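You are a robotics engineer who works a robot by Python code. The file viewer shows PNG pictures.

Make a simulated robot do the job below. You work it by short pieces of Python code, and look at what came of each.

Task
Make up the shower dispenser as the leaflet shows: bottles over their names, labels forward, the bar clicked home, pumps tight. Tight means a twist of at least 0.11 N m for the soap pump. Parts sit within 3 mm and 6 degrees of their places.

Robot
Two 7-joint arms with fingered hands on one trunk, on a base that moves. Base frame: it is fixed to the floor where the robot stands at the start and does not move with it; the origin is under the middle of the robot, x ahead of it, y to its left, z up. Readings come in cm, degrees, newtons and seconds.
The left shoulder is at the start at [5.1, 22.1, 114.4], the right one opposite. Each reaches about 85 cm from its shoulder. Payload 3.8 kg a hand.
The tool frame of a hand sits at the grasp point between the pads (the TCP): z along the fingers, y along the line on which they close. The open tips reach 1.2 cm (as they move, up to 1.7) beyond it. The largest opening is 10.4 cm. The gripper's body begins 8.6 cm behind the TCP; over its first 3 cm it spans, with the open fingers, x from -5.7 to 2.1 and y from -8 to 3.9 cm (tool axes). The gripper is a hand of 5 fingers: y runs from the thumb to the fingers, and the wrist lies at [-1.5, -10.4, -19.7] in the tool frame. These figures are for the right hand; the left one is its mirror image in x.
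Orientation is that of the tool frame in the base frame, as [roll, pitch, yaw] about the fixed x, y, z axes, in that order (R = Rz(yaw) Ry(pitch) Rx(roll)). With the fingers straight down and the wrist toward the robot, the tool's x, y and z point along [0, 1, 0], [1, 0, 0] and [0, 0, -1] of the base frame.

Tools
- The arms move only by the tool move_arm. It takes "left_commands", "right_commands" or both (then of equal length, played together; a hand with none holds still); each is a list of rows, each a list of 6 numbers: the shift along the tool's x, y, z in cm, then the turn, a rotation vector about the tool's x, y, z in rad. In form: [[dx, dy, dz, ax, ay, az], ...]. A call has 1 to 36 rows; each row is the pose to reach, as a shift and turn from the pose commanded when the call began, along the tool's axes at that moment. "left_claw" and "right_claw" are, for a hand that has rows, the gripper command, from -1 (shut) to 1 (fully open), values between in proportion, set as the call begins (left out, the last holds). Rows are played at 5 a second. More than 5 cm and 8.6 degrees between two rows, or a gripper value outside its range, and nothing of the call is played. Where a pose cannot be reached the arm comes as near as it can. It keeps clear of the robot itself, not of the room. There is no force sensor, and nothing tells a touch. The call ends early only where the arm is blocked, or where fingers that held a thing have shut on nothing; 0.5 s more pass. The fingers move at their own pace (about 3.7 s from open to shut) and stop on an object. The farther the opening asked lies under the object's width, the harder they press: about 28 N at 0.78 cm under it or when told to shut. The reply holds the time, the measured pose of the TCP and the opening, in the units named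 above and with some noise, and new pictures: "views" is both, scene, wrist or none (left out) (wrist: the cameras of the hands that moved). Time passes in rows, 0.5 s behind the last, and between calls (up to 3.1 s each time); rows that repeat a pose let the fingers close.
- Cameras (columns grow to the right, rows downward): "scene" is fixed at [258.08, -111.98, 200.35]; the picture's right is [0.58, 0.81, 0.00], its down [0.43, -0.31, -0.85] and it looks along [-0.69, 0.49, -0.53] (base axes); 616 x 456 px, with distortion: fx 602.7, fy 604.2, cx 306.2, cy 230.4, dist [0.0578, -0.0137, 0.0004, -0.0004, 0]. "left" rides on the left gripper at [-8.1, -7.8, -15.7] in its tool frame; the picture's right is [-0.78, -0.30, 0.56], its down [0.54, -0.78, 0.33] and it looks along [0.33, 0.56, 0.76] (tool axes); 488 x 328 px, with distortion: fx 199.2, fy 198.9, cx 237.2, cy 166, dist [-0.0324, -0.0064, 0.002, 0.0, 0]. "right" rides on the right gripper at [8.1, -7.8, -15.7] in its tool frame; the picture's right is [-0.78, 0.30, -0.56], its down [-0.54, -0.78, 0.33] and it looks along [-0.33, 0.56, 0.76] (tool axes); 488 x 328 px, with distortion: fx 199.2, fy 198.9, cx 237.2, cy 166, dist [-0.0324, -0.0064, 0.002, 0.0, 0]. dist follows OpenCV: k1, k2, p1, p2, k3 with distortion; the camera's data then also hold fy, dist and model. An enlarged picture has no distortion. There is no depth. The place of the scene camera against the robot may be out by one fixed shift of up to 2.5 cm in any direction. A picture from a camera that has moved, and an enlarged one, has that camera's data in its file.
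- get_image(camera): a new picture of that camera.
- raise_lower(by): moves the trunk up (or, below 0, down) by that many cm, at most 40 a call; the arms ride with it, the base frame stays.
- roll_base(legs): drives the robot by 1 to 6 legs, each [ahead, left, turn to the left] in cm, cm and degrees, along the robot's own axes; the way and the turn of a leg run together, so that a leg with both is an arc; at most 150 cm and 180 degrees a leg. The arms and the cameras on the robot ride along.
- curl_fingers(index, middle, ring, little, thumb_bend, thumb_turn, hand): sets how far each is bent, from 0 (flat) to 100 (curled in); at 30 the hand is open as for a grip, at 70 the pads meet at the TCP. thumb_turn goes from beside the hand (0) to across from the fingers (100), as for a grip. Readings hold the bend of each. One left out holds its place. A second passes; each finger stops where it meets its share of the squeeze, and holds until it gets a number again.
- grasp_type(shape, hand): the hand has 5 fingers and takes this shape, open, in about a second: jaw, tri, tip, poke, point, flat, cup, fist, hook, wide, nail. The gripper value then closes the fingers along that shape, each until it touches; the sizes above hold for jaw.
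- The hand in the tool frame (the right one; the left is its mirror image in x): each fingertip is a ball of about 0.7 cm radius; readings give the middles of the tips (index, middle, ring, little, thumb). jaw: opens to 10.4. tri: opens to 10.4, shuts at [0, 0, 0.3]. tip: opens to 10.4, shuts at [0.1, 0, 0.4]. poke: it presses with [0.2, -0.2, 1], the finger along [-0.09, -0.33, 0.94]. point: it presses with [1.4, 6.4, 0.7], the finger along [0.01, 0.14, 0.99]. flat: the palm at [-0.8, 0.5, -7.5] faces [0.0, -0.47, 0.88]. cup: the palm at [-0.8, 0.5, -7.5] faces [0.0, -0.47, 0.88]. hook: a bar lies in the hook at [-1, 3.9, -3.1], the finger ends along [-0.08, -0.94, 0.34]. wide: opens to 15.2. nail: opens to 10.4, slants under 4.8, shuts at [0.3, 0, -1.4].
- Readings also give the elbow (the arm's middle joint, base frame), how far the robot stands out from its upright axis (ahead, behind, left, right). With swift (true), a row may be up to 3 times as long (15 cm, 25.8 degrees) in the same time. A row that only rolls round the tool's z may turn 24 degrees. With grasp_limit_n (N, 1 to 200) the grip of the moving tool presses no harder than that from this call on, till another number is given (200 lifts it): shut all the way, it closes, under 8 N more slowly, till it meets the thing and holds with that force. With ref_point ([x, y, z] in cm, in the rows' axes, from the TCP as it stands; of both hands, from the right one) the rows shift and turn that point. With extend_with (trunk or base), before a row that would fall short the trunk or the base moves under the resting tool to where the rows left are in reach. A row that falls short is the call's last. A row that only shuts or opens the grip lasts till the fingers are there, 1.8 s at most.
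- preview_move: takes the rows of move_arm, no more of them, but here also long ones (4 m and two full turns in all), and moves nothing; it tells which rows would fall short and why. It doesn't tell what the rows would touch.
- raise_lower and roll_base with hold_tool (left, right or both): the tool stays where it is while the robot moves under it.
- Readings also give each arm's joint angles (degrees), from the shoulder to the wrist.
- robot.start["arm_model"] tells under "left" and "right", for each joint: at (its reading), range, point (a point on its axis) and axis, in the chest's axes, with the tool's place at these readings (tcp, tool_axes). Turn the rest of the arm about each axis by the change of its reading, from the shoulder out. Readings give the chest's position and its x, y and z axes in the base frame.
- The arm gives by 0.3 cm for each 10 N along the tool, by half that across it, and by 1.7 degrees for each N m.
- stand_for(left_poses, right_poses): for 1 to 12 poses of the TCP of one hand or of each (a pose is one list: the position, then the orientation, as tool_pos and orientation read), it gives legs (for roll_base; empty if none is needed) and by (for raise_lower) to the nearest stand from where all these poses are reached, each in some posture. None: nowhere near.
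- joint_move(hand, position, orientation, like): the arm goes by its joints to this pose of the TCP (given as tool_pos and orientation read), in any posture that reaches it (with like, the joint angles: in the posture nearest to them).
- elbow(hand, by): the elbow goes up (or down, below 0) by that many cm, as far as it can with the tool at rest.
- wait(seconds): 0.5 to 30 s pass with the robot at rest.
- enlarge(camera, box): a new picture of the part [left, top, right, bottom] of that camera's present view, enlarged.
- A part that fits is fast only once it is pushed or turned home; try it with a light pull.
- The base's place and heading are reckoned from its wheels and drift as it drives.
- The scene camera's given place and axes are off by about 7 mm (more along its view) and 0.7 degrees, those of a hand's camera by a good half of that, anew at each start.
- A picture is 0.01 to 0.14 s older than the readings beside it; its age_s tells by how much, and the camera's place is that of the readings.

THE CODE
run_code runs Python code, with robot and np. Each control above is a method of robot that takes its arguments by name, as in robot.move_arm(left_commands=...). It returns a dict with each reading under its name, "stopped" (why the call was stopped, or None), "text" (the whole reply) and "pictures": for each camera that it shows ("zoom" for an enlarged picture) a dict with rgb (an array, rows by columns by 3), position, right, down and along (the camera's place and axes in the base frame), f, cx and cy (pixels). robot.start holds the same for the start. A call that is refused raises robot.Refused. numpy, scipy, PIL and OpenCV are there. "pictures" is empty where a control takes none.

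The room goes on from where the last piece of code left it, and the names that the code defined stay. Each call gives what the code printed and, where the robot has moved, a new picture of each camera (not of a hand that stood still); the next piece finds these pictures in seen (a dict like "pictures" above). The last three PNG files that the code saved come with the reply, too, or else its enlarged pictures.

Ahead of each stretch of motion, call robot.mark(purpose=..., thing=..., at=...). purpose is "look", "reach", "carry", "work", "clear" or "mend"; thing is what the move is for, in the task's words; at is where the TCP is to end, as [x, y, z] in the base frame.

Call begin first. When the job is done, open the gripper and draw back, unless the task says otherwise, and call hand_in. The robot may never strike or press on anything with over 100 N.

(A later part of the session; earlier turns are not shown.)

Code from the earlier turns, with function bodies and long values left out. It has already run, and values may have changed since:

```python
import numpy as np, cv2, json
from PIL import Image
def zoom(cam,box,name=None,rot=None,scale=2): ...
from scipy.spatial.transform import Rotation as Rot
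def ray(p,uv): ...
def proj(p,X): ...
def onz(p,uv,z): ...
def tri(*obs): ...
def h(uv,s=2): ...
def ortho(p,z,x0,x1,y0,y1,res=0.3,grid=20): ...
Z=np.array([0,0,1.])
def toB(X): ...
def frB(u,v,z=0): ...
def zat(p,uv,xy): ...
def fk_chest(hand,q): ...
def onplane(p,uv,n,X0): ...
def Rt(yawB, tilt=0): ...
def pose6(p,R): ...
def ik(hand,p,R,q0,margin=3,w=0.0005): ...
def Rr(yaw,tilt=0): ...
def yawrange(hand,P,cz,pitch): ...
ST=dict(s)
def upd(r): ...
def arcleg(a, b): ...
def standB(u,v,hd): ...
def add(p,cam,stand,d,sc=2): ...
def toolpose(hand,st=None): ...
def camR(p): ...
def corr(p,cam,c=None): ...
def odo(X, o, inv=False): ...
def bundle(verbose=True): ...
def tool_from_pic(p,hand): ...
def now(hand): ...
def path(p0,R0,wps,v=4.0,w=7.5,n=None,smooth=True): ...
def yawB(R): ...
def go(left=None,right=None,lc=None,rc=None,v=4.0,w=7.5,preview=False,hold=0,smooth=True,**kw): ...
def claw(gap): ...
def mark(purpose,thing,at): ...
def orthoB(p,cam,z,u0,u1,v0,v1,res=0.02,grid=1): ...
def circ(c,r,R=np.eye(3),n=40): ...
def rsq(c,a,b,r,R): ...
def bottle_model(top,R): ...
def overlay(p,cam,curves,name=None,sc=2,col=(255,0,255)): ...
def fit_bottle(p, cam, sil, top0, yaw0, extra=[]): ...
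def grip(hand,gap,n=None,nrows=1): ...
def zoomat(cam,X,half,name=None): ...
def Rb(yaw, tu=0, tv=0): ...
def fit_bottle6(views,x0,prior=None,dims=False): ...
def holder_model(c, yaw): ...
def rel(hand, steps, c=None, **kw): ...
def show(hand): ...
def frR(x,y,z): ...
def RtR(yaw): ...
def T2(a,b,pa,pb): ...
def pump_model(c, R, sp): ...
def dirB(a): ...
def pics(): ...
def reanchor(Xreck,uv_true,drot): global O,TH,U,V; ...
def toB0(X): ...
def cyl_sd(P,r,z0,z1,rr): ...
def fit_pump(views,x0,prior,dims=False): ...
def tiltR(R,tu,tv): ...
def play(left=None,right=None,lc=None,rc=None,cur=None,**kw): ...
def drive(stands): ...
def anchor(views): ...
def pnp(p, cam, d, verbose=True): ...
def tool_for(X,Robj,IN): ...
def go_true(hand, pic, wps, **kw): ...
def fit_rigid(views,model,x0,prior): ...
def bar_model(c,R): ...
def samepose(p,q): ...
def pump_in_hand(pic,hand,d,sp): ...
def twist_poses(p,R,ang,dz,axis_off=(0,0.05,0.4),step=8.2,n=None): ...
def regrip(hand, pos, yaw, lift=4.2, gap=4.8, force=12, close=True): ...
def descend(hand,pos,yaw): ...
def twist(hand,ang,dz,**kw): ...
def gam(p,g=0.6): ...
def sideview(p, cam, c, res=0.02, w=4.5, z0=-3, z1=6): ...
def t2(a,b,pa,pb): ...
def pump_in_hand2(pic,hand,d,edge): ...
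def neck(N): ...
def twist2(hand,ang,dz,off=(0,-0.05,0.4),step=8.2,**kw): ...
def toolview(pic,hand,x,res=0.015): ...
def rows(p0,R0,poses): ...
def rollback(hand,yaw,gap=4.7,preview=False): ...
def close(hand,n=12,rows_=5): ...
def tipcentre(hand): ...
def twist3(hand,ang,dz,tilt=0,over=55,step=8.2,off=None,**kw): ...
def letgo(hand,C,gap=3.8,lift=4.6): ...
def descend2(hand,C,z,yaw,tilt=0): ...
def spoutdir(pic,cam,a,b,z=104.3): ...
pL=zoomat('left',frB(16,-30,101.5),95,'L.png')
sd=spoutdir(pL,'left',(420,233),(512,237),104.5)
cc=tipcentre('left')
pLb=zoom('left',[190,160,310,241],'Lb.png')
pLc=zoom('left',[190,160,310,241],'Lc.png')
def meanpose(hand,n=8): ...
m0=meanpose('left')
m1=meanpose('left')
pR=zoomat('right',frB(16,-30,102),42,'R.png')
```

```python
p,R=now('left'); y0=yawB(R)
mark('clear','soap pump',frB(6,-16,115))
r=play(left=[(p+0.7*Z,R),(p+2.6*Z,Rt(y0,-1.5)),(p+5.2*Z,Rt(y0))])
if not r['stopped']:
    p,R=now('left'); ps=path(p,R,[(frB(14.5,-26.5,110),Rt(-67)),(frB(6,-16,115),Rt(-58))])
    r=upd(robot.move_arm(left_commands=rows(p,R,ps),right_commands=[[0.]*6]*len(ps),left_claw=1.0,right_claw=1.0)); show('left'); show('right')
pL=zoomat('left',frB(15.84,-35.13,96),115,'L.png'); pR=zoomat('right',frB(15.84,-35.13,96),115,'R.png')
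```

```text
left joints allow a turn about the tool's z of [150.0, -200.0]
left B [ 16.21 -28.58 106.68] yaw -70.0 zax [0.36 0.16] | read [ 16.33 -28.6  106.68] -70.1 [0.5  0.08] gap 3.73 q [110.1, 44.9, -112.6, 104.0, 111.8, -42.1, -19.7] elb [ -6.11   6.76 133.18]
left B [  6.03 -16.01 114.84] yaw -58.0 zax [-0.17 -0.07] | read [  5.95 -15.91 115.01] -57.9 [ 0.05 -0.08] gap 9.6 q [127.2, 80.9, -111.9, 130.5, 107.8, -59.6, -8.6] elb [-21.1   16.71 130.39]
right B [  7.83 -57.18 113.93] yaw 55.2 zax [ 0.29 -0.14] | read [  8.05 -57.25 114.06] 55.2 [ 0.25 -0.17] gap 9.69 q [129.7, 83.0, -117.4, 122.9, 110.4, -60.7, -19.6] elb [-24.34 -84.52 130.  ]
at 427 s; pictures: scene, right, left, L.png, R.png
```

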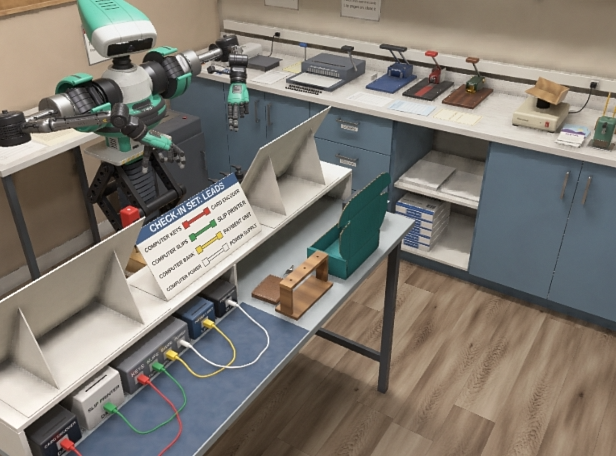

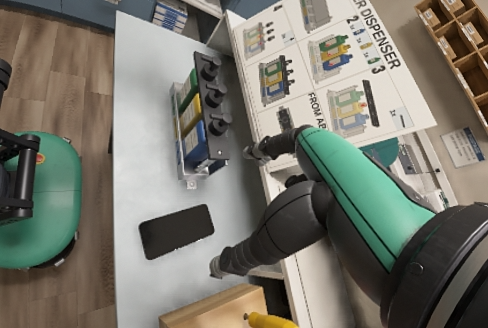

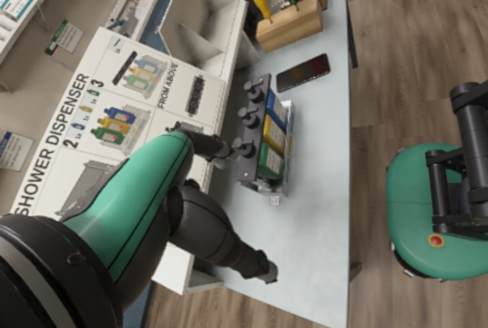

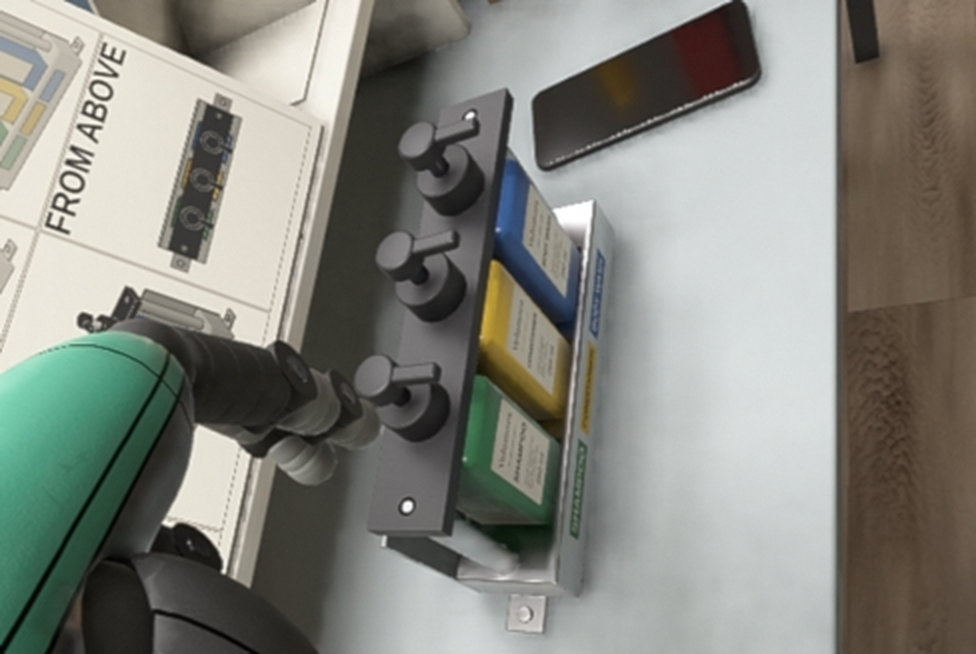

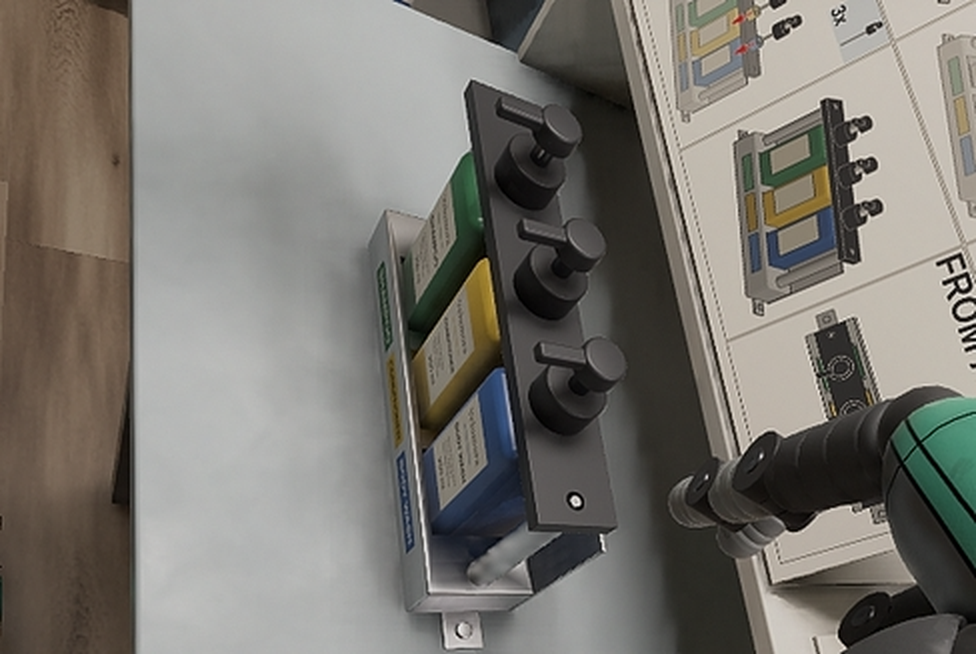

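```python
qL=pnp(pL,'left',dict(pinL=(407,507),rivL=(525,614),backL=(384,545)))
qR=pnp(pR,'right',dict(pinR=(575,501),rivR=(463,630),backR=(603,551)))
pLz=samepose(zoomat('left',frB(15,-35.13,98.5),82,'L.png'),qL); pRz=samepose(zoomat('right',frB(15,-35.13,98.5),85,'R.png'),qR)
a=orthoB(pLz,'left',104.5,11,19,-45,-25,0.017); b=orthoB(pRz,'right',104.5,11,19,-45,-25,0.017)
Image.fromarray(np.vstack([a,b])).save('o.png')
for nm,a,b in (('green',(564,124),(373,372)),('yellow',(586,238),(395,250)),('blue',(606,358),(416,138)),('barFL',(472,80),(443,530)),('barFR',(539,523),(506,88))): print(nm,t2(a,b,qR,qL))
```

```text
pnp left shift [-0.17 -0.02 -0.27] [ 0.14 -0.25  0.08] rms 0.03825720199760769 tcp [  5.87 -15.99 114.74] -57.96836979008029
pnp right shift [-0.1  -0.09 -0.29] [-0.01 -0.23  0.13] rms 0.022441236636036206 tcp [  7.7  -57.25 113.65] 55.305925245070114
green (array([ 16.01, -28.83, 104.45]), [0.02, 0.02])
yellow (array([ 15.99, -35.19, 104.36]), [0.0, 0.0])
blue (array([ 15.74, -41.43, 104.43]), [0.04, 0.04])
barFL (array([ 14.08, -22.76, 100.05]), [0.01, 0.01])
barFR (array([ 13.7 , -47.41, 100.03]), [0.02, 0.02])
at 430 s; pictures: L.png, R.png, o.png
```

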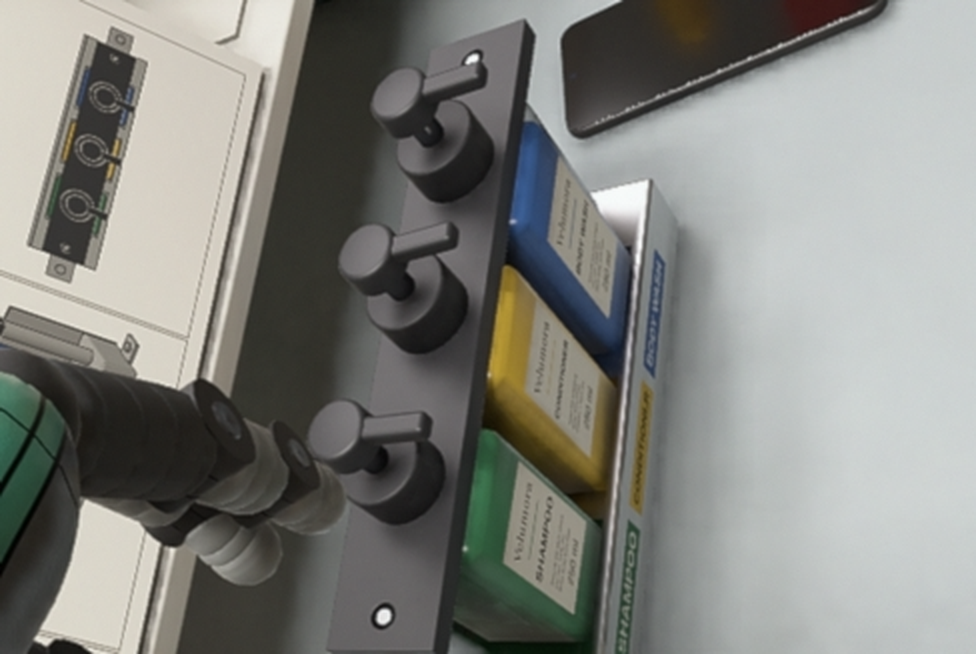

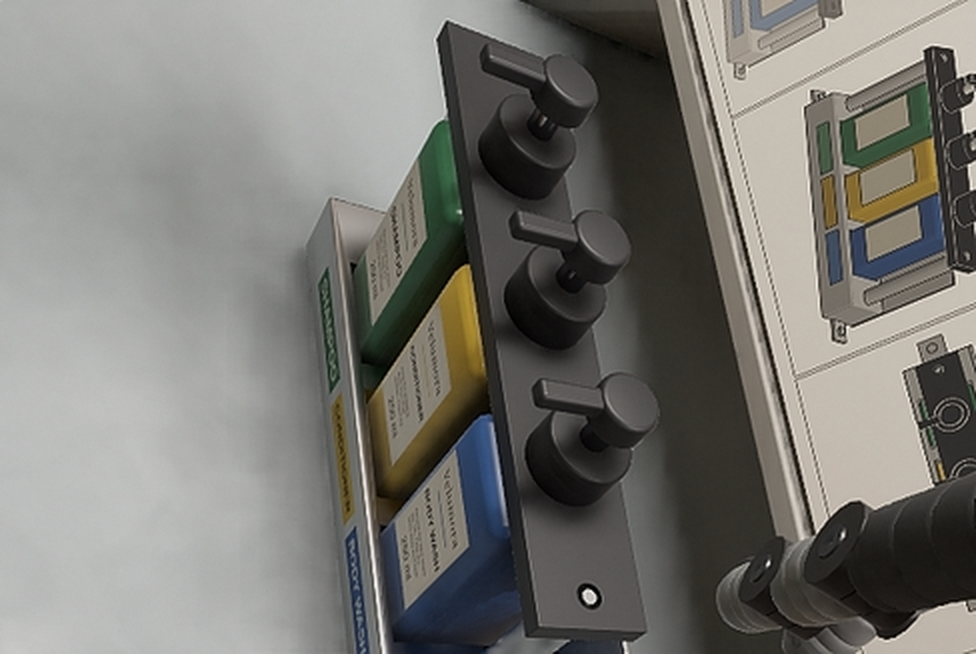

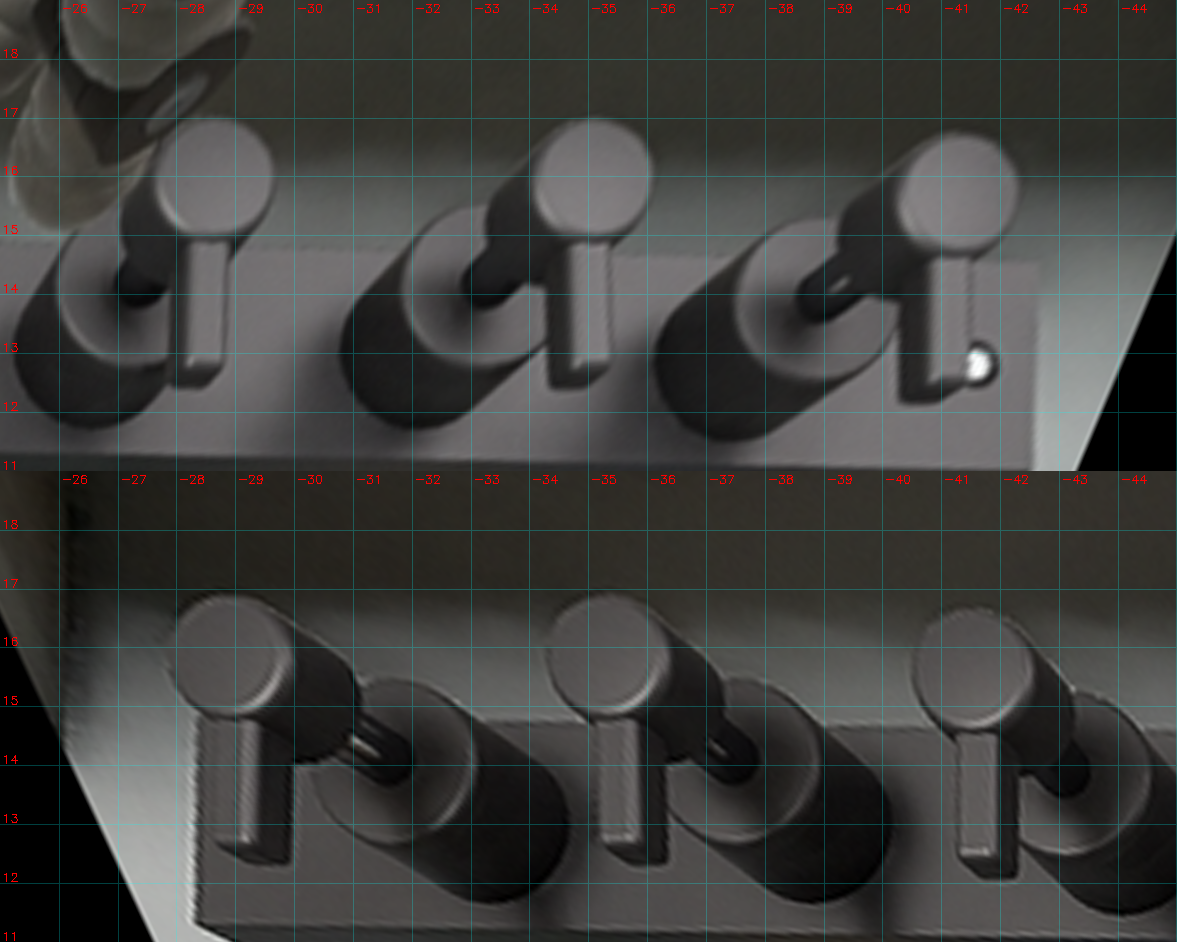

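```python
for nm,a1,b1,a2,b2 in (('green',(411,170),(503,558),(426,232),(519,462)),('yellow',(436,312),(528,393),(451,386),(536,299)),('blue',(454,448),(549,244),(470,546),(560,158))):
    A=t2(a1,b1,pRz,pLz); B=t2(a2,b2,pRz,pLz); d=A[0]-B[0]; print(nm,(A[0]+B[0])/2,'yaw vs holder %.1f'%(-np.degrees(np.arctan2(d[0],d[1]))+1.0),A[1],B[1])
zoom('scene',[180,130,430,330],'S.png');
```

```text
green [ 13.49 -28.67  96.92] yaw vs holder -3.5 [0.22, 0.22] [0.03, 0.03]
yellow [ 13.53 -35.19  96.84] yaw vs holder -1.8 [0.05, 0.05] [0.03, 0.03]
blue [ 13.28 -41.33  96.92] yaw vs holder 0.9 [0.02, 0.02] [0.03, 0.03]
at 432 s; pictures: S.png
```

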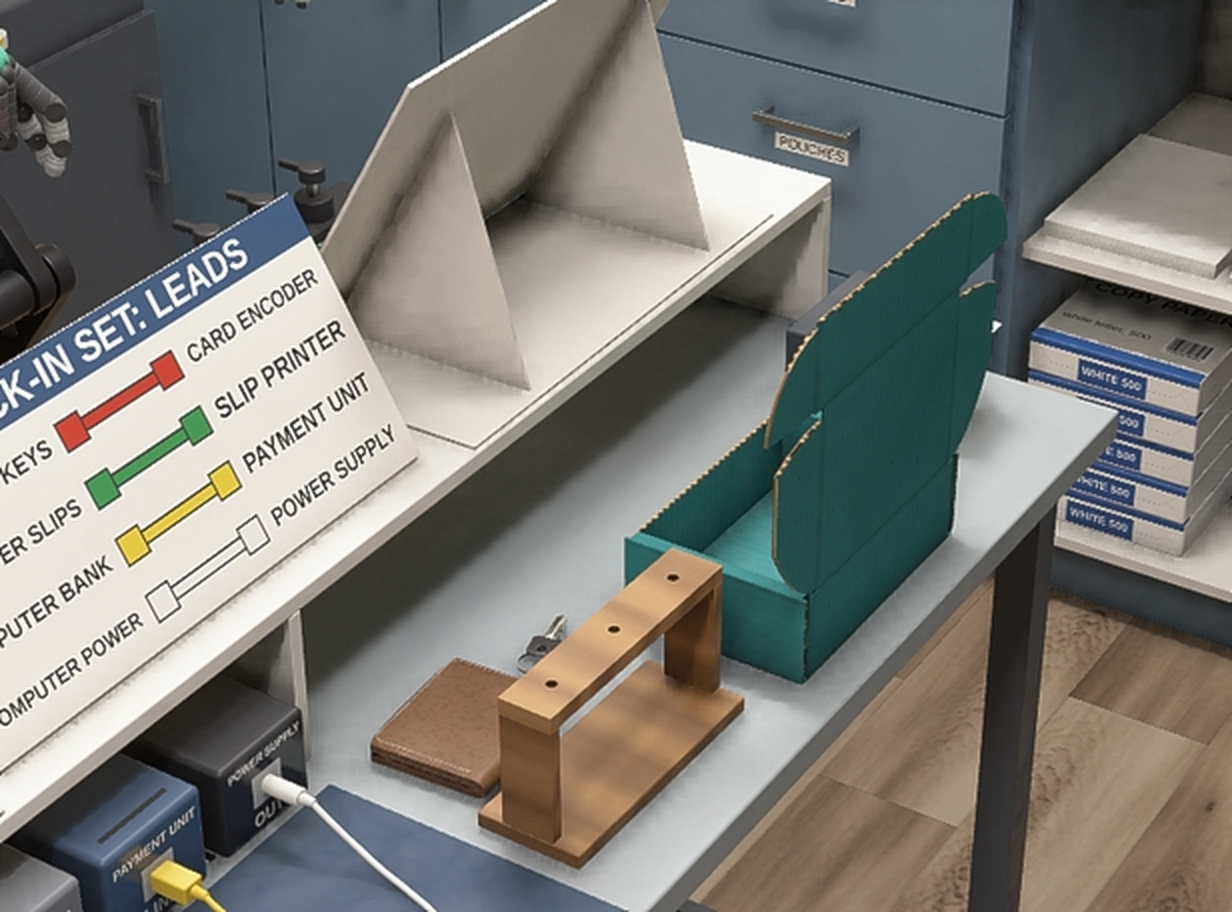

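```python
q=corr(pLz,'left')
for nm,a,b in (('green',(503,558),(519,462)),('yellow',(528,393),(536,299)),('blue',(549,244),(560,158)),('bar',(436,650),(525,20))):
    z=100.05 if nm=='bar' else 96.9
    d=toB(onz(q,h(a),z))-toB(onz(q,h(b),z)); print(nm,'%.1f'%(-np.degrees(np.arctan2(d[0],d[1]))+1.0))
Image.fromarray(np.vstack([orthoB(pLz,'left',96.9,10,16,-45,-25,0.017),orthoB(pRz,'right',96.9,10,16,-45,-25,0.017)])).save('o.png')
```

```text
green -2.2
yellow 2.6
blue 0.1
bar 0.2
at 432 s; pictures: o.png
```

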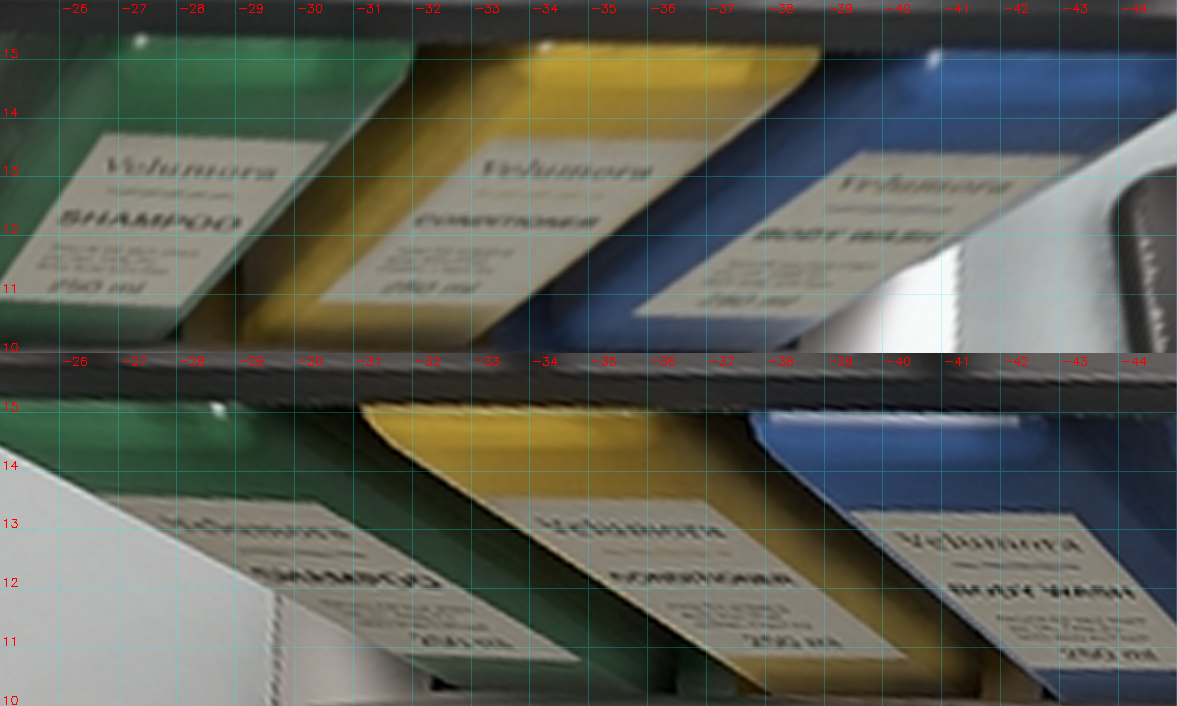

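Request:
hand_in()

```text
Handed in.
```

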